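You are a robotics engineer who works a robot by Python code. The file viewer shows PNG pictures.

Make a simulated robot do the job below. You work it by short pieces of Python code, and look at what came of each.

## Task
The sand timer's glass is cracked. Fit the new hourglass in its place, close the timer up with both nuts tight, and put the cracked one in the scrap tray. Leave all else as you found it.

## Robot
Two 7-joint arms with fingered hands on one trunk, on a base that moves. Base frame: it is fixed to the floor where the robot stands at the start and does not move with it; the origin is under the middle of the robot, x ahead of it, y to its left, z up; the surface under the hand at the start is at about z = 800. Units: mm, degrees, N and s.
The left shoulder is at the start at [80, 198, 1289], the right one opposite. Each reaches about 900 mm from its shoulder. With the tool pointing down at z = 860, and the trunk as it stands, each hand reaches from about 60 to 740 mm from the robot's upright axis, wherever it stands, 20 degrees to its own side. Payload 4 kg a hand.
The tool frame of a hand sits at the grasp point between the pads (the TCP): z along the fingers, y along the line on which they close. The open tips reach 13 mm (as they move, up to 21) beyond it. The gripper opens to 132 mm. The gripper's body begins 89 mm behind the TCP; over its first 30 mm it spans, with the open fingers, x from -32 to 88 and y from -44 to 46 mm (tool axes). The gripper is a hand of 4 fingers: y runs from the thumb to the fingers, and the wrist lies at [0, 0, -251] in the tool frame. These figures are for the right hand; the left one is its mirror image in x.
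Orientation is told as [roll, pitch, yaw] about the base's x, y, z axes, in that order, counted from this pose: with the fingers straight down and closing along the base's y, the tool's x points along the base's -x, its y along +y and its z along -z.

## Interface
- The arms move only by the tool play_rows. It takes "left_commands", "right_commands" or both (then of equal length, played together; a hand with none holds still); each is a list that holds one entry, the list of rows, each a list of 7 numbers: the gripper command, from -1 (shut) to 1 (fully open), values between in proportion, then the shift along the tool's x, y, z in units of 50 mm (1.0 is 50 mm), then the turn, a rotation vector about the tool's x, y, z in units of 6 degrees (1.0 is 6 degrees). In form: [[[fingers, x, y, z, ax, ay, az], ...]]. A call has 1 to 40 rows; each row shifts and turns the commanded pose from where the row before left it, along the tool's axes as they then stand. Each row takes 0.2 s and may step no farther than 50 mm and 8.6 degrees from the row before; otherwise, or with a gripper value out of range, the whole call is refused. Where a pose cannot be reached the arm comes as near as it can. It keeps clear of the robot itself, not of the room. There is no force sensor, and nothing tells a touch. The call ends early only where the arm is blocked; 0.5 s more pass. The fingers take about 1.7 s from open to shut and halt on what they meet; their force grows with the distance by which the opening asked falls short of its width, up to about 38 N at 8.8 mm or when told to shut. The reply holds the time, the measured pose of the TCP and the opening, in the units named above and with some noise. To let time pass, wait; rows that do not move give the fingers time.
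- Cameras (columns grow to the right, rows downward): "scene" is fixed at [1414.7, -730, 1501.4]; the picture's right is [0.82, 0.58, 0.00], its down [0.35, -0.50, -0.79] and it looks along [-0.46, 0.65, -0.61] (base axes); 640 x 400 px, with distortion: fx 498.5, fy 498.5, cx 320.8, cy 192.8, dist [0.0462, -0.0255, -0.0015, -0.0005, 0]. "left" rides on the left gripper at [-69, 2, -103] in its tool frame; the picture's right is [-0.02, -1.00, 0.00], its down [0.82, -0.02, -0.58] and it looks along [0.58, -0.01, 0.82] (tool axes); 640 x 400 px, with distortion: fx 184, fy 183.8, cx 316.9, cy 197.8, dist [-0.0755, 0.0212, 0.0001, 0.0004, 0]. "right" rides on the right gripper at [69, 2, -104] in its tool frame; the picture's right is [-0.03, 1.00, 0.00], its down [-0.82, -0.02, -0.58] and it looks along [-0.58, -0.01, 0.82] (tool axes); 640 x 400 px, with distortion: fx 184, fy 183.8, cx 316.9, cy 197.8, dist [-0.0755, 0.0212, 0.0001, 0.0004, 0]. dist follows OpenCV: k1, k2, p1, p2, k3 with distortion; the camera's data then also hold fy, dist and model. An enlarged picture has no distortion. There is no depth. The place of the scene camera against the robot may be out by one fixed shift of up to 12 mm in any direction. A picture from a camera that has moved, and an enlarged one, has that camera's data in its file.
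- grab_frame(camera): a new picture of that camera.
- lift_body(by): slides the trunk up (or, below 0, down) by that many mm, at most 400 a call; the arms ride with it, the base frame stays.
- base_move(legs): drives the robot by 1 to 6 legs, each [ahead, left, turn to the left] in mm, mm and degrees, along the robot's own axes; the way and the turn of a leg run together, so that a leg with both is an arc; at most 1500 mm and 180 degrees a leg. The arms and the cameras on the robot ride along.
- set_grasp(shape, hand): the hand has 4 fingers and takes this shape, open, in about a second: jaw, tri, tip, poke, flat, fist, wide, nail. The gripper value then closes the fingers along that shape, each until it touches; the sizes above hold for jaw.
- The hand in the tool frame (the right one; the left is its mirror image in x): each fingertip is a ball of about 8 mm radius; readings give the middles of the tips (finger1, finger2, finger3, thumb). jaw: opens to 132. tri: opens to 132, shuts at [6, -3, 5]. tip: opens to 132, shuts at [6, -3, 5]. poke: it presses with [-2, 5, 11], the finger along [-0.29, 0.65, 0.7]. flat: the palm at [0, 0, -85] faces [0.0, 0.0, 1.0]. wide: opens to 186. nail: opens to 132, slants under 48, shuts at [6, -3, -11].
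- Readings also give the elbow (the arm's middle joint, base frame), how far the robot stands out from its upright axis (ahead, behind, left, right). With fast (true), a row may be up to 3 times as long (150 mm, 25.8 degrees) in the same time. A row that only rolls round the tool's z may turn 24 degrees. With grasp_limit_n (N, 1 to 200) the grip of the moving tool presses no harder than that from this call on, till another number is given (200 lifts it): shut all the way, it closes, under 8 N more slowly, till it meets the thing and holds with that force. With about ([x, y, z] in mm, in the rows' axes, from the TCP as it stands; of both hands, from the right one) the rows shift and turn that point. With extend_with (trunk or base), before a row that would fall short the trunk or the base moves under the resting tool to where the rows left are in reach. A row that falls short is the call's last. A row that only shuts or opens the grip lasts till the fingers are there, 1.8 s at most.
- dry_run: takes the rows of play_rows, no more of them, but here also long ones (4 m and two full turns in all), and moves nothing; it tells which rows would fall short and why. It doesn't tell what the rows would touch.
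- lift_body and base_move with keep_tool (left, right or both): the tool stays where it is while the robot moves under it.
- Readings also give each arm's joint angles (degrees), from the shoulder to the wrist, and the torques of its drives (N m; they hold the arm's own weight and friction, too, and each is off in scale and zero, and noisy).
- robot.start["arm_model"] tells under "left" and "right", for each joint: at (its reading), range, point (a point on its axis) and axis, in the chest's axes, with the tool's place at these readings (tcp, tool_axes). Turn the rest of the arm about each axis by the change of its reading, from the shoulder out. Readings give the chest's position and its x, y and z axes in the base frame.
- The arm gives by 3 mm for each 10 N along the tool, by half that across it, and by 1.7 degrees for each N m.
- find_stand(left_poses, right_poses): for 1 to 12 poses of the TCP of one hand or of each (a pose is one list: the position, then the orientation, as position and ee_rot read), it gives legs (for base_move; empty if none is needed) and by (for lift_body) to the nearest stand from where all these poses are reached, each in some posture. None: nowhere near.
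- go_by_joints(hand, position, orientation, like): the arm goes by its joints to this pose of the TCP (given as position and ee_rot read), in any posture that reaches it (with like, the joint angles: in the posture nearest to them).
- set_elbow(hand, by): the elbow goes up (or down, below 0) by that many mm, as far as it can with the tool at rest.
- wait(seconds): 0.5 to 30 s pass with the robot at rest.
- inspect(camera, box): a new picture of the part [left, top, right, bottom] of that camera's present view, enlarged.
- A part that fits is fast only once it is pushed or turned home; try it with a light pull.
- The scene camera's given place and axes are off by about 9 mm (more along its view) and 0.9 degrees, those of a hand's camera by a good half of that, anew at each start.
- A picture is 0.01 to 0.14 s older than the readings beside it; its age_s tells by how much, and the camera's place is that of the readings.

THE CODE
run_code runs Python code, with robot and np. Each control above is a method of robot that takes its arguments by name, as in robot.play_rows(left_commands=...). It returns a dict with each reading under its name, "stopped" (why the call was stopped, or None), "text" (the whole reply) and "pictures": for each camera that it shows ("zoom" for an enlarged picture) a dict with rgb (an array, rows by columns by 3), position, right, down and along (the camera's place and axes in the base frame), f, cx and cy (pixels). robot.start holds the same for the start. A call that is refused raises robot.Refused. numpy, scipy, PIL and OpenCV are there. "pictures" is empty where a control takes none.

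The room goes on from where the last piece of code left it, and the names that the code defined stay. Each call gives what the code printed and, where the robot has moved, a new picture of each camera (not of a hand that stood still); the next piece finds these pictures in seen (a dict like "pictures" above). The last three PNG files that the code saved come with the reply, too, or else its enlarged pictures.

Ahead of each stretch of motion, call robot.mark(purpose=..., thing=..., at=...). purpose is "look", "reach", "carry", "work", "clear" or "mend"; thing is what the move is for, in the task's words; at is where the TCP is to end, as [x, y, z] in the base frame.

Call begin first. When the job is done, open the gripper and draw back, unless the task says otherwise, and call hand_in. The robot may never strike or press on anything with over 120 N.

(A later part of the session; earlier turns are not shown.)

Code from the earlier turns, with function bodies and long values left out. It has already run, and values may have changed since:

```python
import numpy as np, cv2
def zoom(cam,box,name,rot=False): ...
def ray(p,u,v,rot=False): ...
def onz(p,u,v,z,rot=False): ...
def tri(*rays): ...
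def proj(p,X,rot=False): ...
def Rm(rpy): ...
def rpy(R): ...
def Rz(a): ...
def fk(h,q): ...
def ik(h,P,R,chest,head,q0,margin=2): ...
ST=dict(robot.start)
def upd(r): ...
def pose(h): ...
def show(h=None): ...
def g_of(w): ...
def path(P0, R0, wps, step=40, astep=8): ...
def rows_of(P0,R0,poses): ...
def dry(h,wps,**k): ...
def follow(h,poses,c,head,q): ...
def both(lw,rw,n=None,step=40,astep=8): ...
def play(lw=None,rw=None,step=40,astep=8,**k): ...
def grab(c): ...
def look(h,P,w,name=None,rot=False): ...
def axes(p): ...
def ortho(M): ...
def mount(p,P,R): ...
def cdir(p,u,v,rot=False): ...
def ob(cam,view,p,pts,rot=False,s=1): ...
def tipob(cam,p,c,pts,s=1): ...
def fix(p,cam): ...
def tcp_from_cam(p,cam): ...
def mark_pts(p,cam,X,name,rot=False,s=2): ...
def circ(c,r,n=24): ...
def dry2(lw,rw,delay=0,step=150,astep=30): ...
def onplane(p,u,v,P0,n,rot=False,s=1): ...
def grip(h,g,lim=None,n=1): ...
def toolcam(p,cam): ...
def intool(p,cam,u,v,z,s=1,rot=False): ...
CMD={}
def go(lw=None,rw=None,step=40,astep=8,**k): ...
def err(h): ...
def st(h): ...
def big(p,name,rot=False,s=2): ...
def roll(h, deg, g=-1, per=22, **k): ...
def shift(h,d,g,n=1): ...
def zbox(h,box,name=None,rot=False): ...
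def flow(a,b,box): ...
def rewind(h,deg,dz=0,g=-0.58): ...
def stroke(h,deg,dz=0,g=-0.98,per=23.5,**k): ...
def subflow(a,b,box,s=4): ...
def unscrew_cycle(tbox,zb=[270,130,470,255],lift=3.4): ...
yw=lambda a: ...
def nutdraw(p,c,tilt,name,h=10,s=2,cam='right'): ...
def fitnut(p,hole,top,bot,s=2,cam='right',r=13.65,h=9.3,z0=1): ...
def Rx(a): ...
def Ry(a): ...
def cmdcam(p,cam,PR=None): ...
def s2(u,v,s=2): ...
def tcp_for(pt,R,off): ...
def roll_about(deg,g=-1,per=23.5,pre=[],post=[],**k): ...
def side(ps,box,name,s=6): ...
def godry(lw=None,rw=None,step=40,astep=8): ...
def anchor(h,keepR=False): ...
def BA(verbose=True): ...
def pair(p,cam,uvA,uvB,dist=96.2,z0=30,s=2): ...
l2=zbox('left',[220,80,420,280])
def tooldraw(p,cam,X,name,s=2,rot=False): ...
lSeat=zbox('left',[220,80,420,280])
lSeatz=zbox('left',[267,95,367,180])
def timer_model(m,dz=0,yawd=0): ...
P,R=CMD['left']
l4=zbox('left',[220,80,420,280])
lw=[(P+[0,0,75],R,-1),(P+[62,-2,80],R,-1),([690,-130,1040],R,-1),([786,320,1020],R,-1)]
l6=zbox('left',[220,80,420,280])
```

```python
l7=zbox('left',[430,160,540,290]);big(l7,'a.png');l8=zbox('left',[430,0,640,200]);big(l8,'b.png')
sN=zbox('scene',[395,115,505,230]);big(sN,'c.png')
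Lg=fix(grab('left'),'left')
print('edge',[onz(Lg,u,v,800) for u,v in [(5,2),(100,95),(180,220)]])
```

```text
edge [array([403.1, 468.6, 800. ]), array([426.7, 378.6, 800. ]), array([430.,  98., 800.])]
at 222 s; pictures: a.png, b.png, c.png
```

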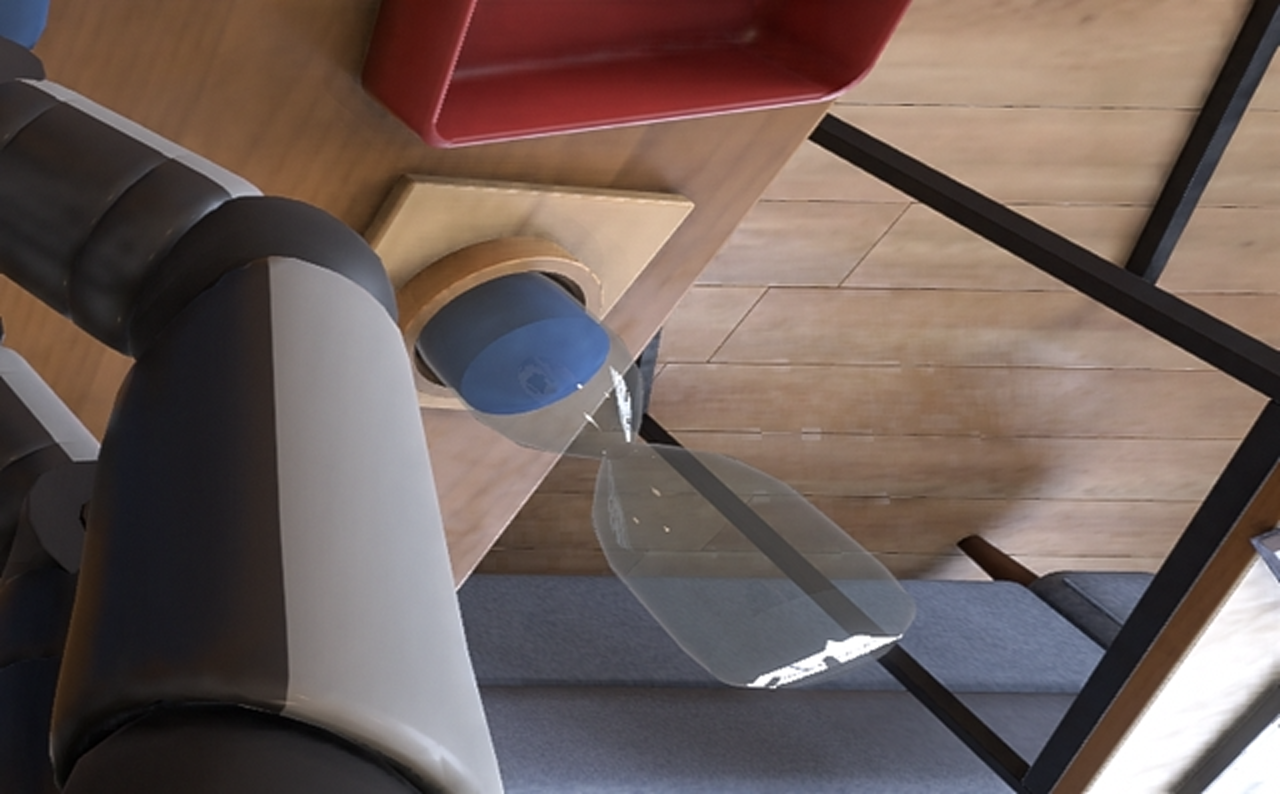

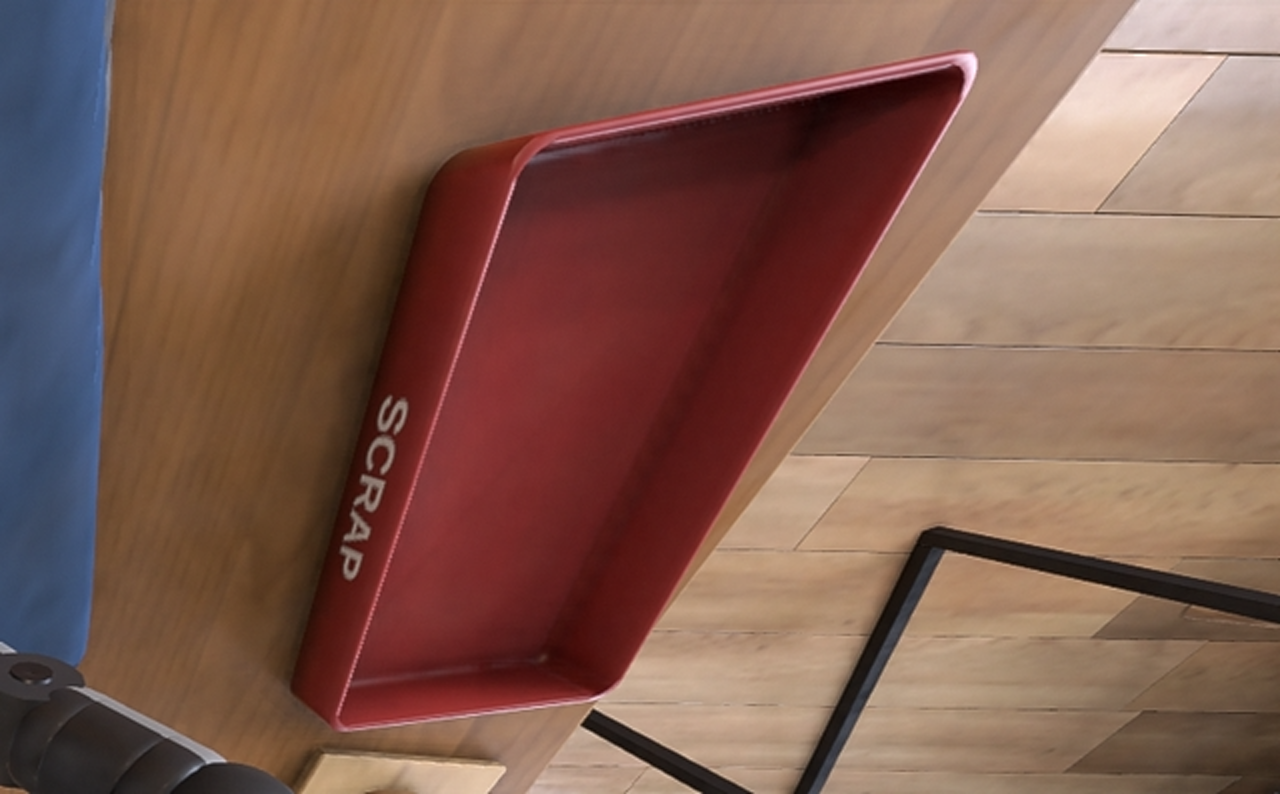

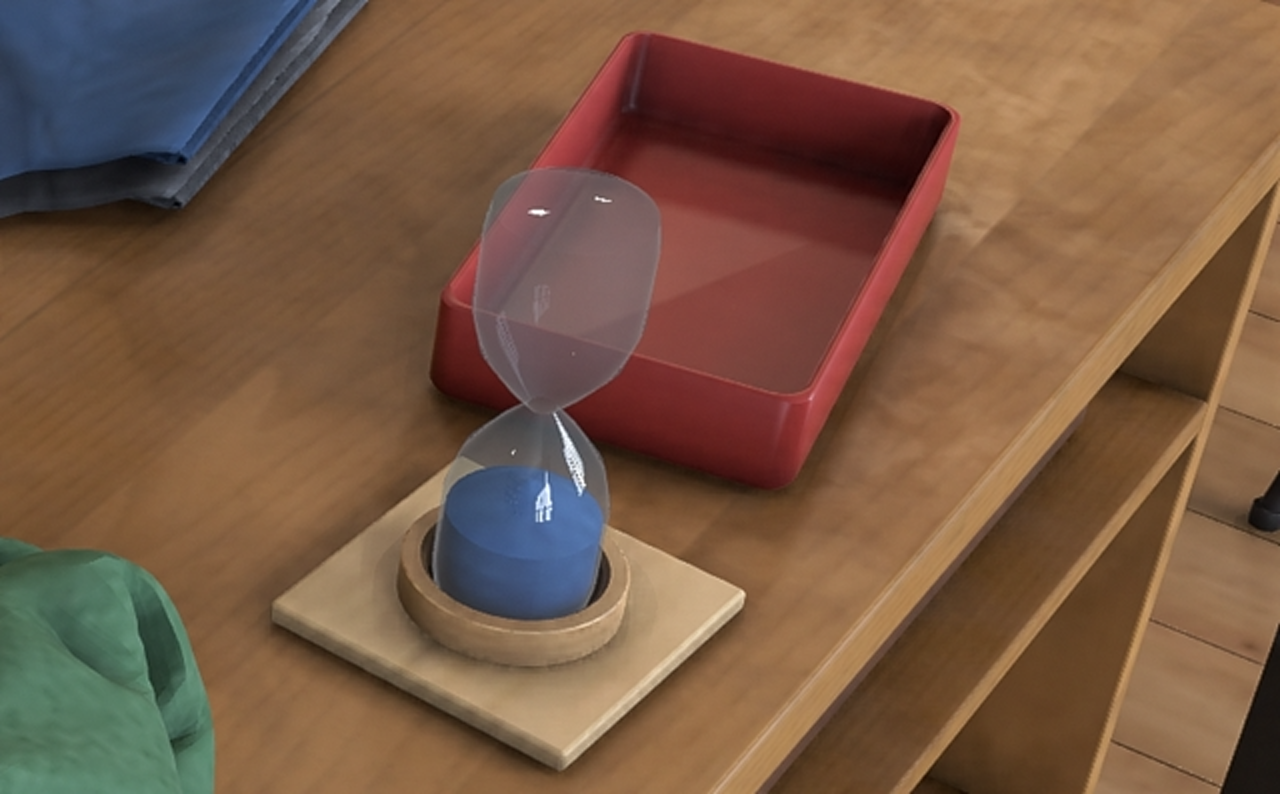

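```python
fN,f7,f8=fix(sN,'scene'),fix(l7,'left'),fix(l8,'left')
T=[tri(ray(fN,*s2(*a)),ray(f8,*s2(*b))) for a,b in [((633,34),(527,143)),((955,112),(972,58)),((808,398),(602,696)),((445,296),(339,727))]];print(T)
print('tray centre',np.mean([t[0] for t in T],0))
W=tri(ray(fN,*s2(543,407)),ray(f7,*s2(622,447)));print('waist',W,'sand',tri(ray(fN,*s2(524,511)),ray(f7,*s2(535,366))))
print('holder corner',tri(ray(fN,*s2(743,593)),ray(f7,*s2(693,205))),tri(ray(fN,*s2(743,605)),ray(f7,*s2(686,196))))
print('tray inner floor corner',tri(ray(fN,*s2(628,110)),ray(fN,*s2(628,110)))[0] if False else onz(fN,*s2(628,110),803))
r=upd(robot.base_move(legs=[[292,0,0]]));print(r['stopped'],ST['robot x, y, heading'],ST['chest position'])
anchor('left');anchor('right')
l9=zbox('left',[180,0,460,280]);big(l9,'a.png')
```

```text
[(array([1009.7,  421.7,  840.5]), [2.5, 2.5]), (array([1130.9,  436.2,  840.6]), [1.5, 1.5]), (array([1157.3,  224.6,  841.5]), [0.2, 0.2]), (array([1035.5,  211.2,  842.5]), [3.1, 3.1])]
tray centre [1083.4  323.4  841.3]
waist (array([1111.3,  114. ,  883.8]), [2.9, 2.9]) sand (array([1111. ,  113.5,  843.5]), [2.5, 2.5])
holder corner (array([1170.7,  159.8,  808.8]), [2.3, 2.3]) (array([1171.5,  160.4,  803.9]), [2.5, 2.5])
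tray inner floor corner [1009.5  426.2  803. ]
None [435.3, -2.7, -0.2] [441.1, -1.0, 1391.8]
left anchor [1080.2  316.4 1018.3] [1082.4  317.7 1019.6] [-0.1  0.1 86.9]
right anchor [1006.  -421.  1138.4] [1006.4 -420.8 1139.1] [ 0.2 -0.1 86.9]
at 225 s; pictures: scene, right, left, a.png
```

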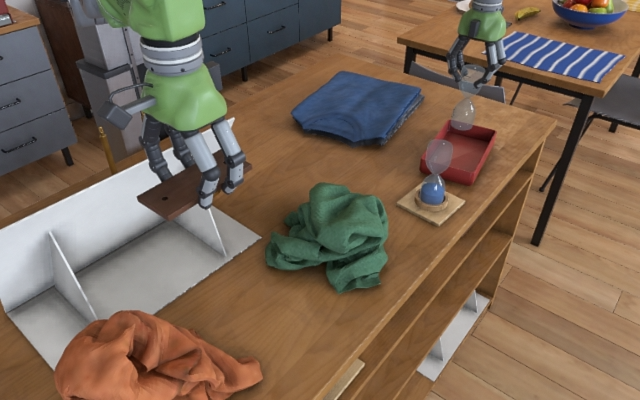

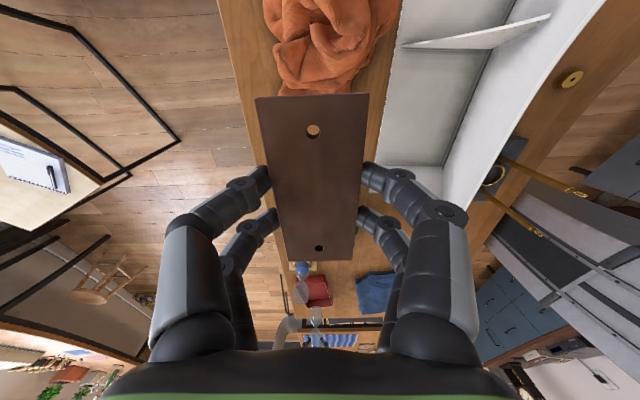

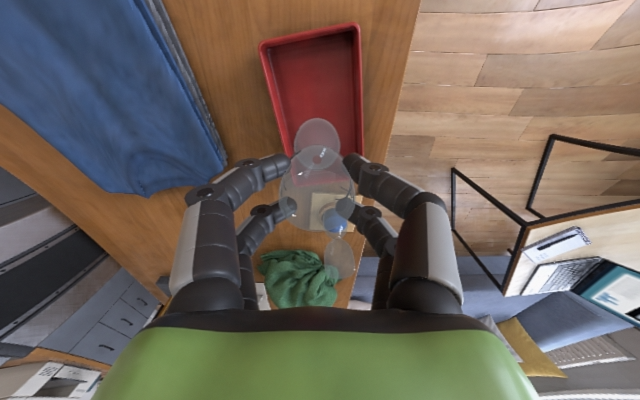

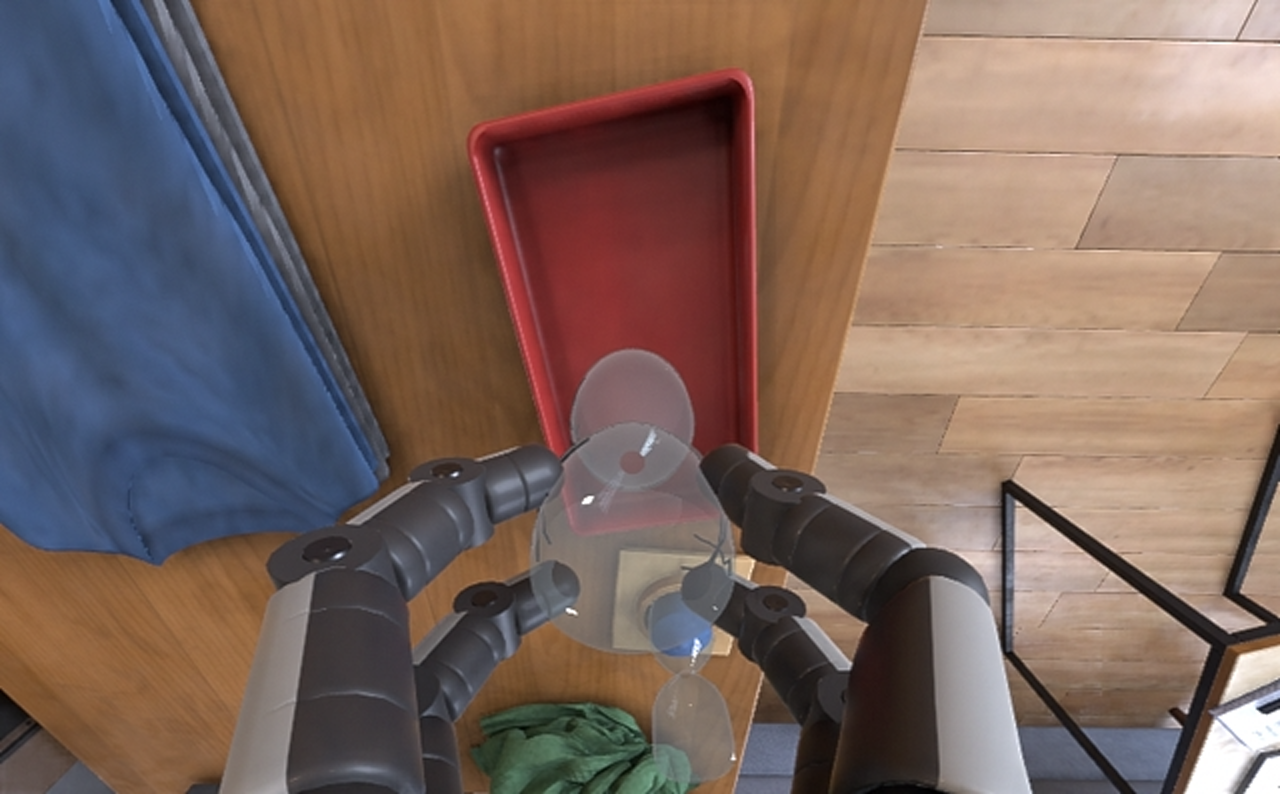

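```python
P,R=CMD['left'];R=yw(87)
lw=[([1083,323,960],R,-1,2),([1083,323,938],R,-1,2)]
if godry(lw=lw+[([1083,323,931],R,-1)]):
    go(lw=lw);st('left');t0=look('scene',[1083,323,860],110);lt0=zbox('left',[220,80,420,280])
    go(lw=[([1083,323,933],R,-1,2)]);st('left');t1=look('scene',[1083,323,860],110);lt1=zbox('left',[220,80,420,280])
    side([t0,t1],(200,60,440,397),'b.png',2);side([lt0,lt1],(170,0,470,397),'a.png',2)
    print(subflow(t0,t1,(290,250,350,320)))
```

```text
5 ok
left [1082.2  322.6  940.2] cmd [1083.  323.  938.] err [-0.8 -0.4  2.2] [ 0.   0.  -0.1] yaw 86.9 open 33.8 J7 -156.4 tq [0.21, 18.22, 12.5, 7.87, -0.16, -0.26, 0.28] tips [[-18.1, 25.1, 5.3], [17.4, 22.7, 4.5], [18.0, -22.4, 4.7], [-19.1, -23.9, 4.7]]
left [1081.8  322.6  934. ] cmd [1083.  323.  933.] err [-1.2 -0.4  1. ] [-0.  -0.1 -0.1] yaw 86.9 open 33.8 J7 -157.0 tq [-0.01, 18.36, 12.63, 7.81, -0.23, -0.23, 0.3] tips [[-18.1, 25.1, 5.3], [17.4, 22.7, 4.5], [18.0, -22.4, 4.7], [-19.1, -23.9, 4.7]]
(-0.75, 10.0, 0.95)
at 227 s; pictures: scene, left, b.png, a.png
```

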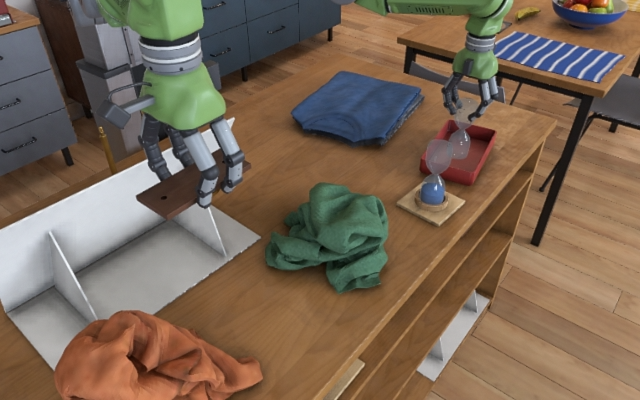

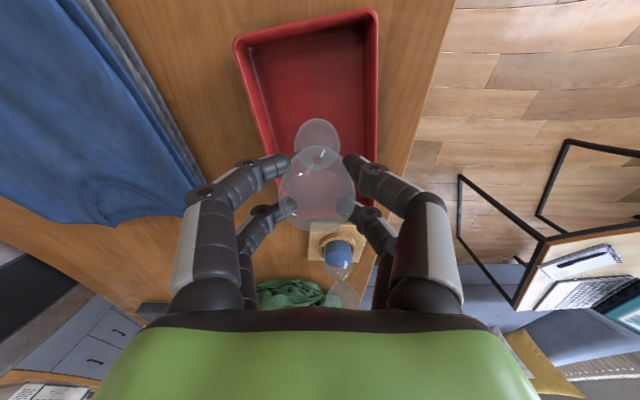

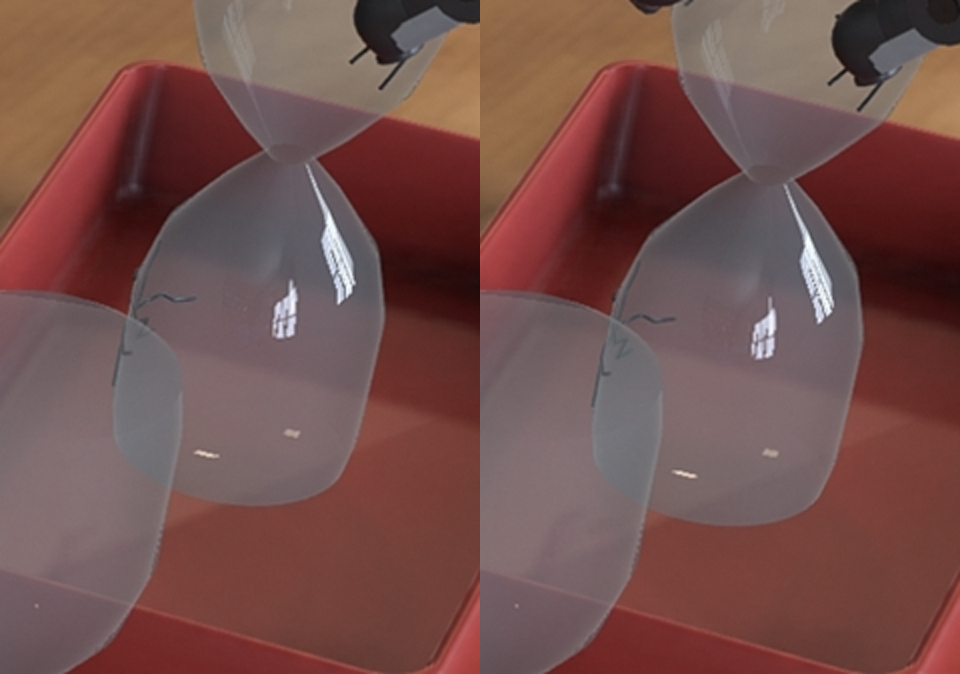

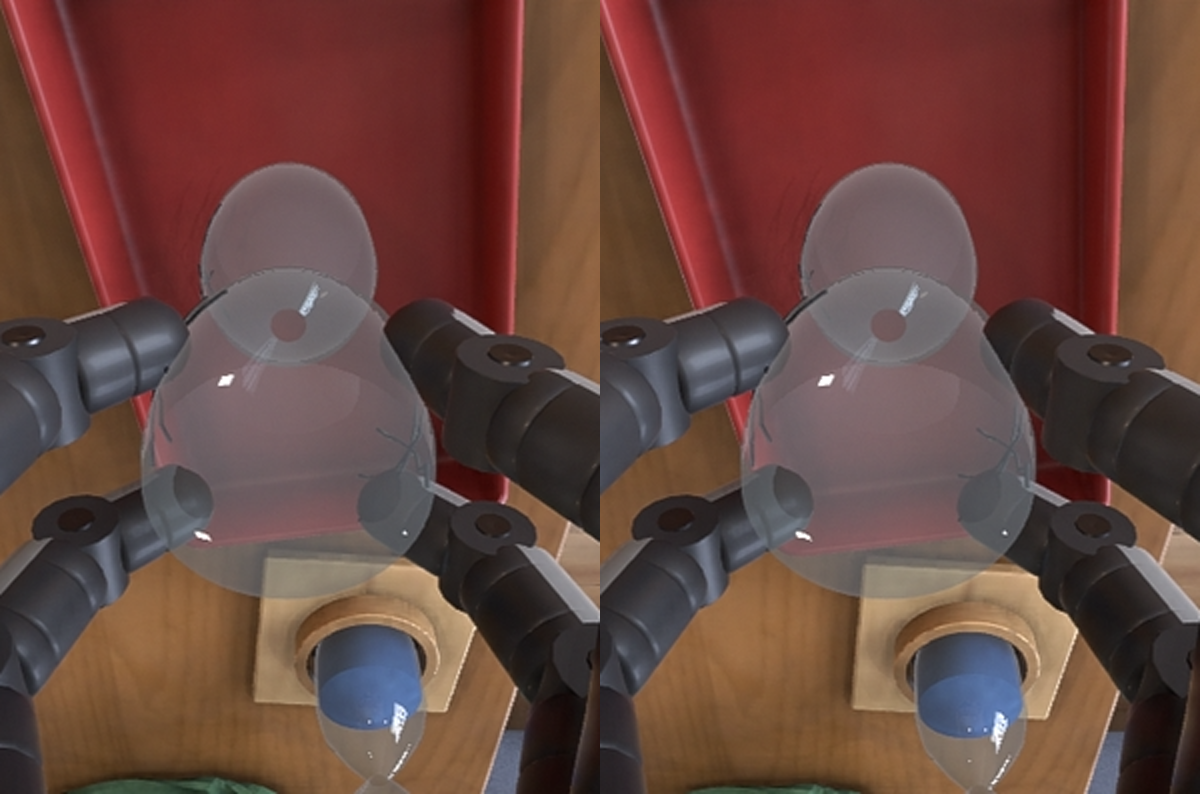

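```python
go(lw=[([1083,323,930],R,-1,2)]);st('left');t2=look('scene',[1083,323,860],110);print(subflow(t1,t2,(290,260,350,330)),subflow(t1,t2,(370,60,440,120)))
side([t1,t2],(200,60,440,397),'b.png',2)
```

```text
left [1082.3  322.6  932.2] cmd [1083.  323.  930.] err [-0.7 -0.4  2.2] [-0.  -0.1 -0.1] yaw 86.9 open 33.8 J7 -157.4 tq [0.0, 17.8, 10.94, 6.8, -0.38, -0.13, 0.18] tips [[-18.2, 24.8, 3.8], [17.4, 22.7, 4.5], [18.0, -22.4, 4.7], [-19.1, -23.9, 4.7]]
(-0.5, 2.5, 0.97) (-0.5, 3.5, 0.99)
at 228 s; pictures: scene, b.png
```

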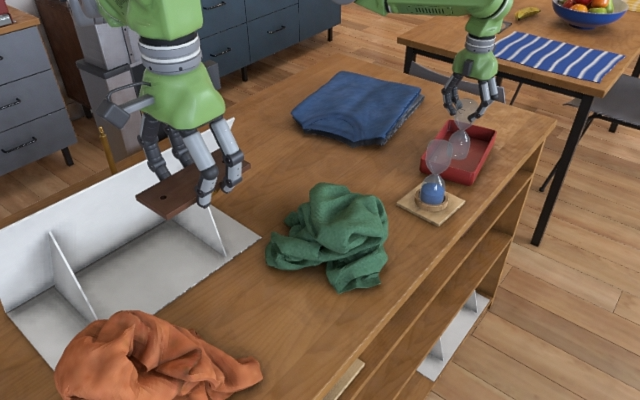

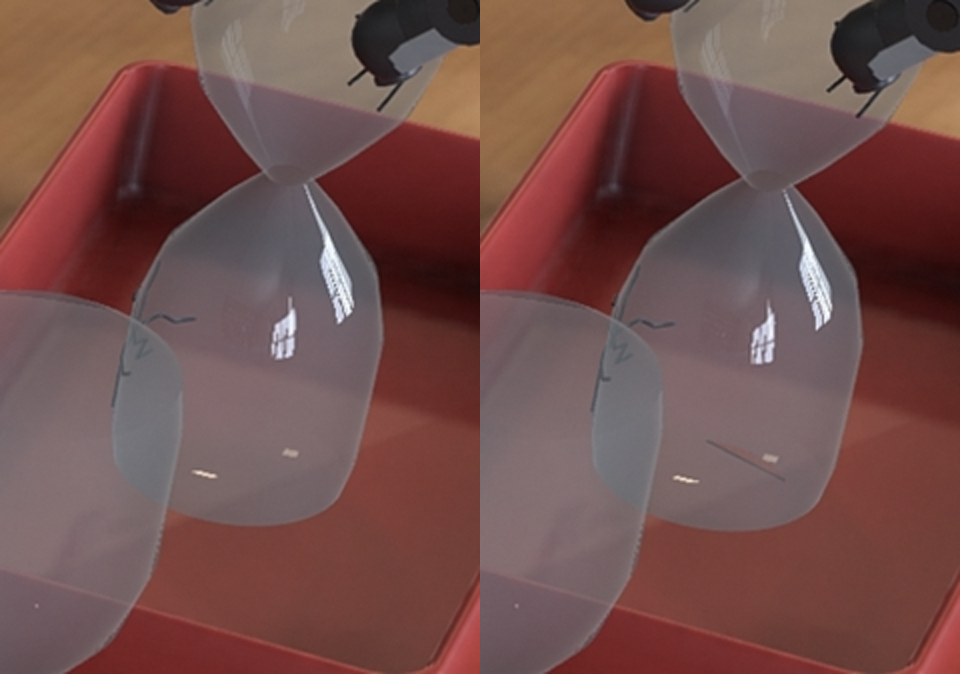

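```python
robot.mark(purpose='clear',thing='cracked hourglass, in the scrap tray',at=[1083,323,1000])
GG=g_of(64)
grip('left',GG,200,n=2);st('left');t3=look('scene',[1083,323,860],110);print(subflow(t2,t3,(290,260,350,330)))
go(lw=[([1083,323,950],R,GG,1),([1083,323,1000],R,GG,2)])
robot.mark(purpose='reach',thing='new hourglass',at=[1111,112,938])
lw=[([1111,113,1000],R,GG)]
if godry(lw=lw+[([1111,113,936],R,GG)]):
    go(lw=lw);st('left')
    n0=zbox('left',[240,85,400,215]);big(n0,'a.png');t4=zbox('scene',[395,95,505,230]);big(t4,'b.png')
```

```text
left [1082.3  323.2  931.5] cmd [1083.  323.  930.] err [-0.7  0.2  1.5] [-0.  -0.1 -0.1] yaw 86.9 open 63.9 J7 -157.5 tq [-0.07, 18.9, 11.62, 7.32, -0.26, -0.18, 0.25] tips [[-19.2, 40.8, 5.6], [18.1, 39.7, 5.0], [18.1, -41.2, 4.2], [-18.1, -39.1, 5.4]]
(1.25, -0.5, 0.8)
8 ok
left [1109.   113.8 1002.7] cmd [1111.  113. 1000.] err [-2.   0.8  2.7] [ 0.1 -0.1 -0.1] yaw 86.9 open 63.9 J7 -132.0 tq [0.5, 19.11, 12.63, 7.33, -0.15, -0.16, 0.26] tips [[-19.2, 40.8, 5.6], [18.1, 39.7, 5.0], [18.1, -41.2, 4.2], [-18.1, -39.1, 5.4]]
at 233 s; pictures: scene, left, a.png, b.png
```

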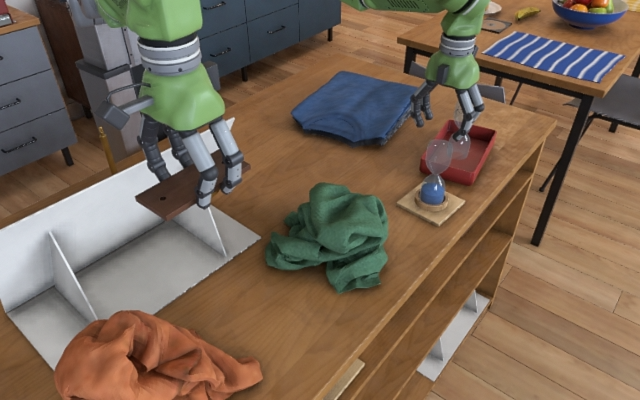

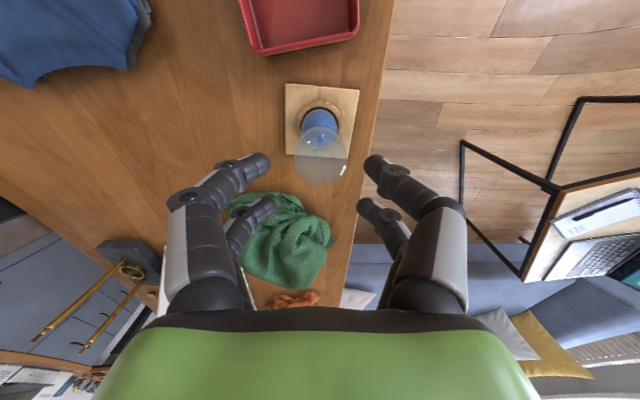

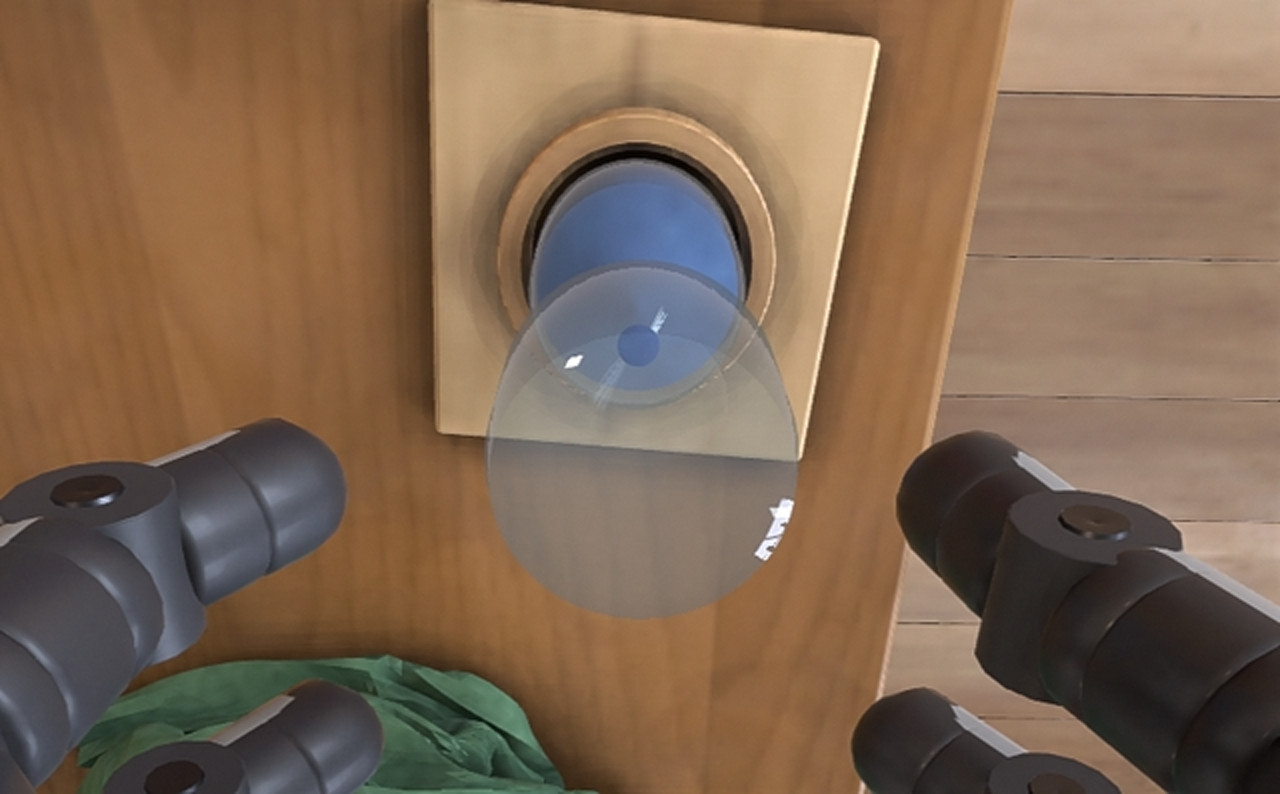

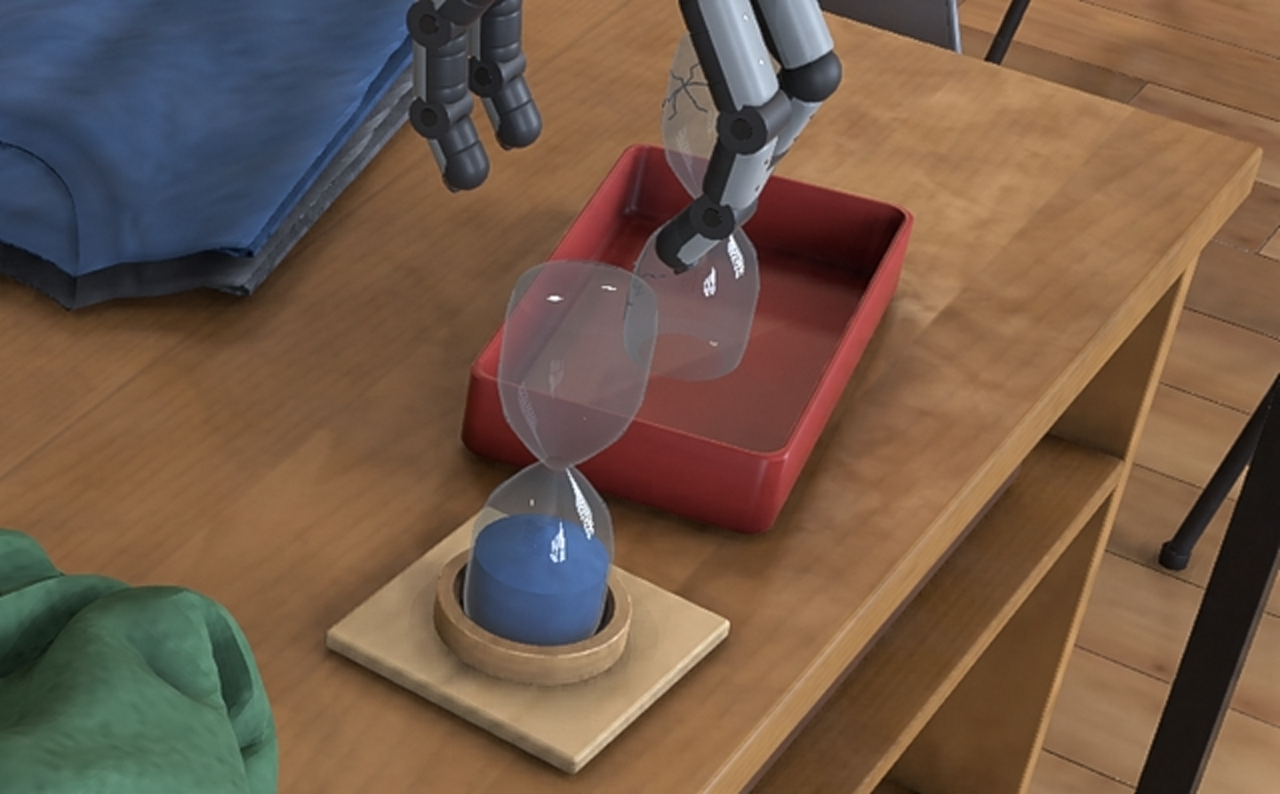

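```python
w=intool(n0,'left',638,345,118.3,2);print(w, intool(n0,'left',487,465,60,2),intool(n0,'left',799,465,60,2))
print('ref waist',intool(lSeat,'left',628,326,55,2),intool(l2,'left',628,338,55,2))
P,R=CMD['left'];Pn=P+R@[w[0],w[1],0];print(Pn)
go(lw=[([Pn[0],Pn[1],980],R,GG,1),([Pn[0],Pn[1],936.5],R,GG,2)]);st('left')
n1=zbox('left',[220,80,420,280]);side([l2,n1],(170,0,470,397),'a.png',2)
```

```text
[  0.5  -2.9 118.3] [ 2.4 22.7 60. ] [  1.5 -29.6  60. ]
ref waist [ 0.3  0.1 55. ] [ 3.6  0.1 55. ]
[1113.9  112.4 1000. ]
left [1113.3  112.2  937.3] cmd [1113.9  112.4  936.5] err [-0.6 -0.2  0.8] [-0.1  0.1 -0.2] yaw 86.8 open 63.9 J7 -141.0 tq [-0.24, 19.83, 12.38, 7.59, -0.14, -0.27, 0.29] tips [[-19.2, 40.8, 5.6], [18.1, 39.7, 5.0], [18.1, -41.2, 4.2], [-18.1, -39.1, 5.4]]
at 234 s; pictures: scene, left, a.png
```

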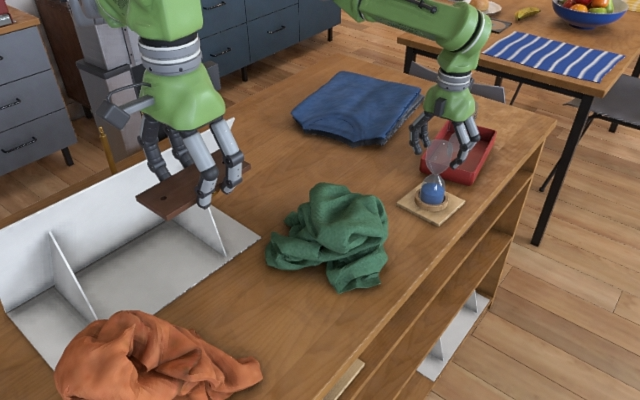

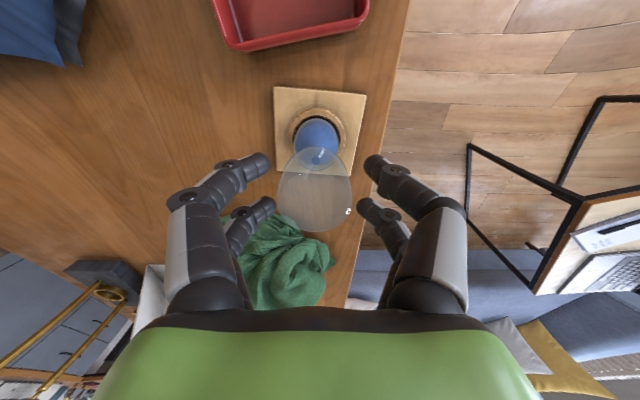

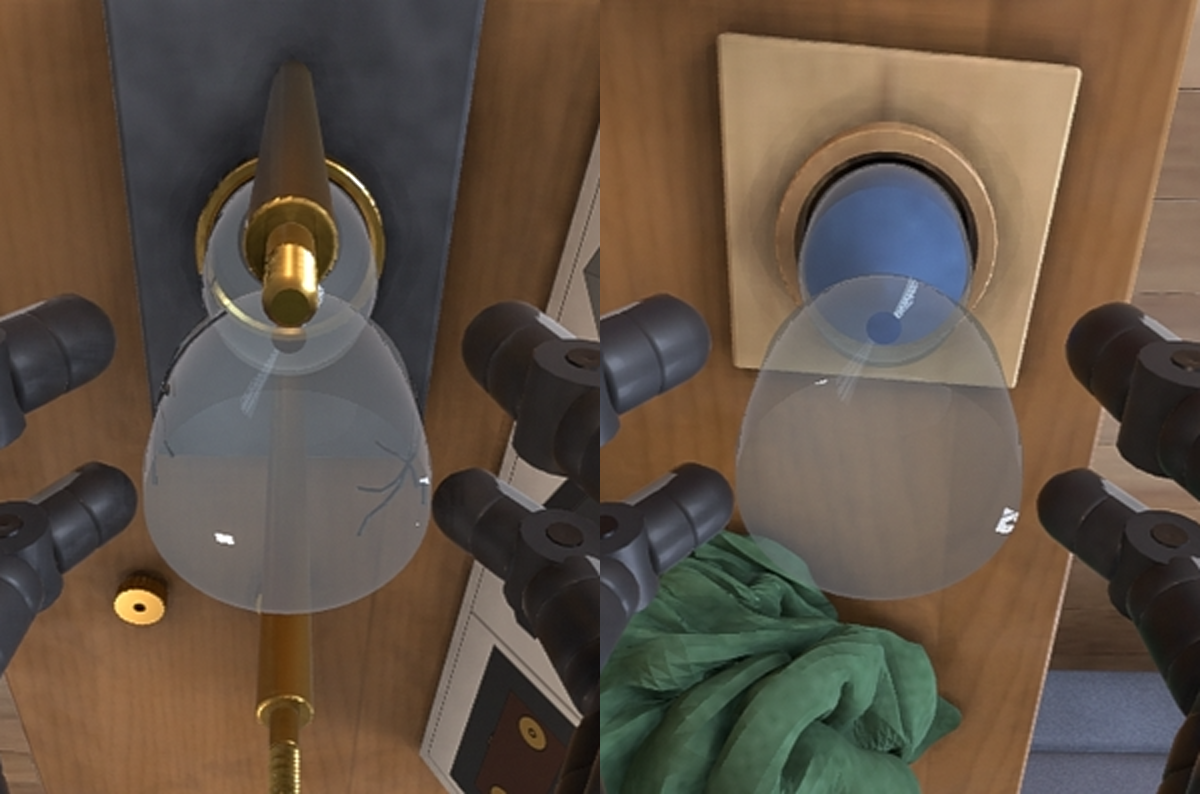

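```python
P,R=CMD['left'];go(lw=[(P+R@[0.3,1.1,0],R,g_of(54),1)])
grip('left',-1,10,n=8);st('left');n2=zbox('left',[220,80,420,280])
robot.mark(purpose='carry',thing='new hourglass, into the timer',at=[576,-244,962])
P,R=CMD['left'];go(lw=[(P+[0,0,5],R,-1,1),(P+[0,0,25],R,-1,2)]);st('left')
n3=zbox('left',[220,80,420,280]);side([lSeat,n2,n3],(200,50,430,350),'a.png',2);t5=zbox('scene',[395,95,505,230]);big(t5,'b.png')
```

```text
left [1110.3  112.2  939.2] cmd [1112.8  112.1  936.5] err [-2.5  0.1  2.7] [-0.  -0.1 -0.1] yaw 86.9 open 33.7 J7 -140.4 tq [0.1, 20.87, 12.7, 7.38, -0.23, -0.22, 0.29] tips [[-17.4, 25.1, 5.2], [18.0, 24.3, 4.2], [18.2, -25.1, 4.8], [-18.6, -23.8, 4.9]]
left [1111.3  111.9  964.5] cmd [1112.8  112.1  961.5] err [-1.5 -0.2  3. ] [-0.  -0.1 -0.3] yaw 86.7 open 33.4 J7 -136.9 tq [-0.04, 19.79, 12.61, 7.67, -0.2, -0.23, 0.3] tips [[-17.4, 25.1, 5.2], [18.0, 24.3, 4.2], [17.7, -24.0, 5.6], [-17.5, -23.1, 5.0]]
at 239 s; pictures: scene, left, a.png, b.png
```

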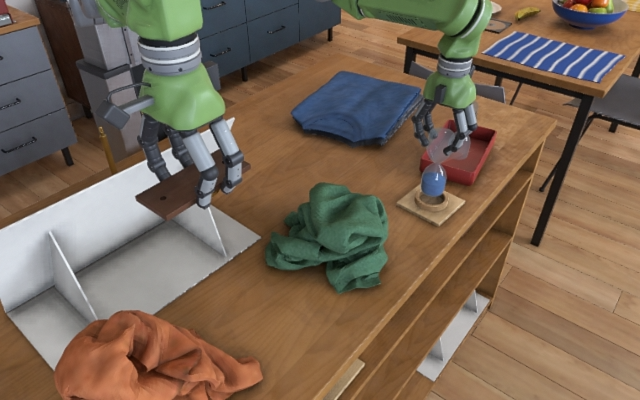

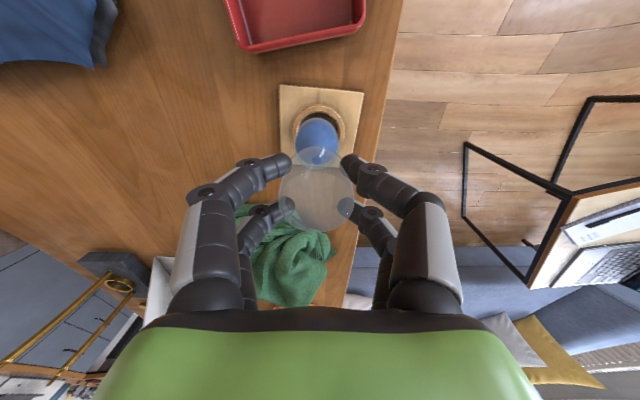

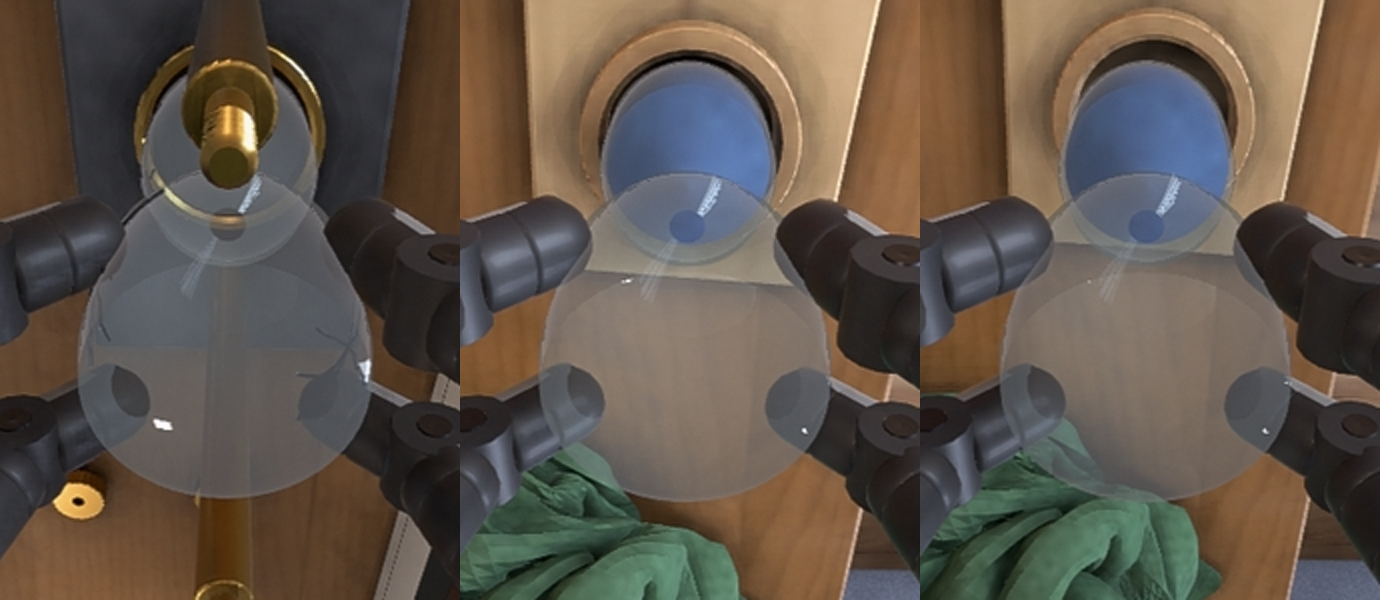

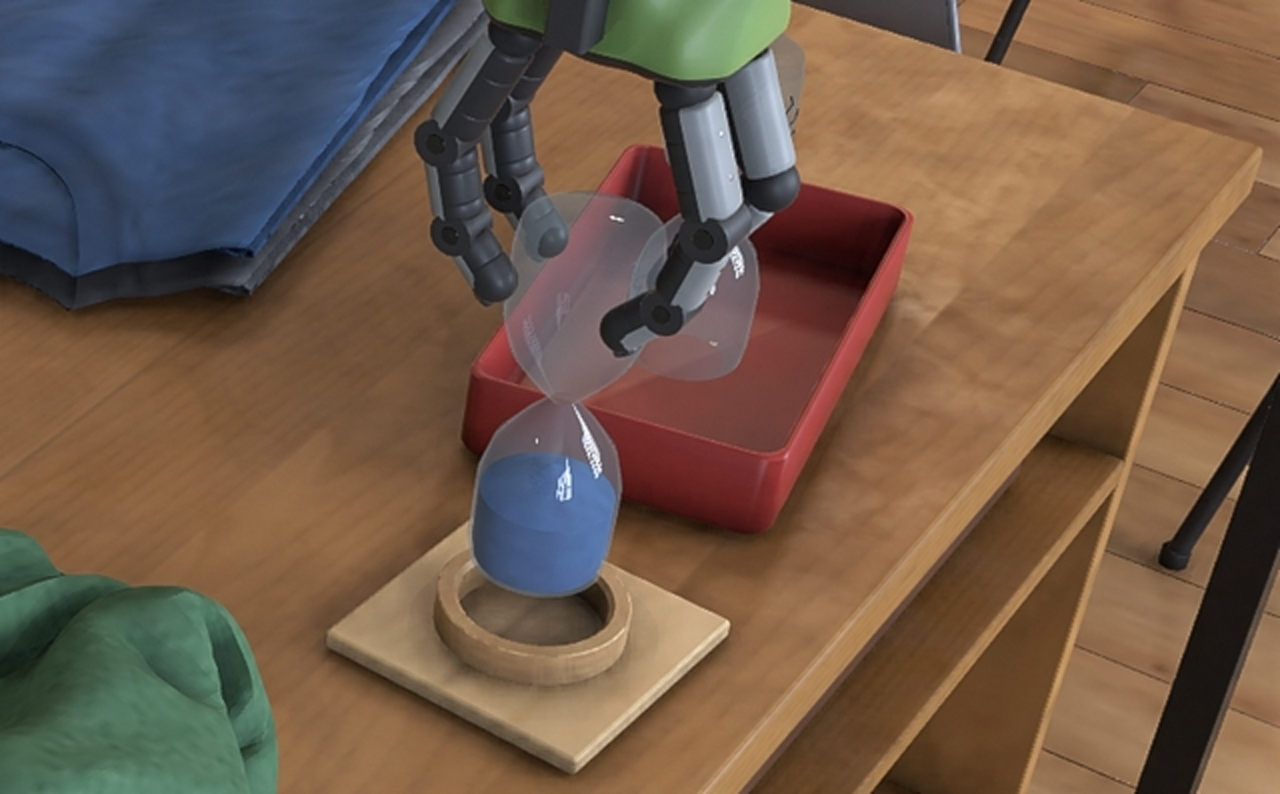

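```python
np.set_printoptions(precision=2,suppress=True)
for k in ST:
    if k not in('text','pictures','arm_model'): print(k,ST[k])
print(CMD)
s=grab('scene');big(s,'s.png');l=grab('left');big(l,'l.png');r_=grab('right');big(r_,'r.png')
```

```text
stopped None
time_s 239.2
left_position [1111.3, 111.9, 964.5]
left_ee_rot [-0.1, 0.0, 86.7]
left_opening 33.4
left_shape jaw
left_fingertips [[-17.4, 25.1, 5.2], [18.0, 24.3, 4.2], [17.7, -24.0, 5.6], [-17.5, -23.1, 5.0]]
left_joint angles [-7.8, 47.9, 13.8, 32.8, 38.4, -115.4, -136.9]
left_joint torques [-0.04, 19.79, 12.61, 7.67, -0.2, -0.23, 0.3]
left_elbow [801.6, 159.1, 1234.3]
right_position [1003.6, -421.3, 1137.4]
right_ee_rot [0.1, -0.2, 86.9]
right_opening 53.0
right_shape tri
right_fingertips [[18.2, 33.9, 4.9], [-17.8, 33.8, 5.1], [-18.0, -34.2, 4.9], [18.4, -33.4, 4.8]]
right_joint angles [24.4, 28.1, 70.2, 15.0, 118.6, 149.5, -82.8]
right_joint torques [0.59, 18.62, 12.79, 5.55, 0.14, -0.04, -0.07]
right_elbow [729.1, -299.7, 1303.8]
trunk travel left (down, up) [-802.0, 38.0]
robot x, y, heading [435.2, -2.7, -0.2]
stands out [741.0, 275.0, 275.0, 514.0]
chest position [438.9, -2.8, 1391.8]
chest axes [[1.0, -0.0028, -0.0038], [0.0028, 1.0, 0.001], [0.0038, -0.001, 1.0]]
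left joints allow a turn about the tool's z of [30.0, -310.0]
right joints allow a turn about the tool's z of [260.0, -90.0]
{'right': (array([1006.2 , -420.92, 1138.75]), array([[-0.05, -1.  , -0.  ],
       [-1.  ,  0.05,  0.  ],
       [-0.  ,  0.  , -1.  ]])), 'left': (array([1112.77,  112.14,  961.5 ]), array([[-0.05, -1.  ,  0.  ],
       [-1.  ,  0.05,  0.  ],
       [ 0.  ,  0.  , -1.  ]]))}
at 239 s; pictures: s.png, l.png, r.png
```

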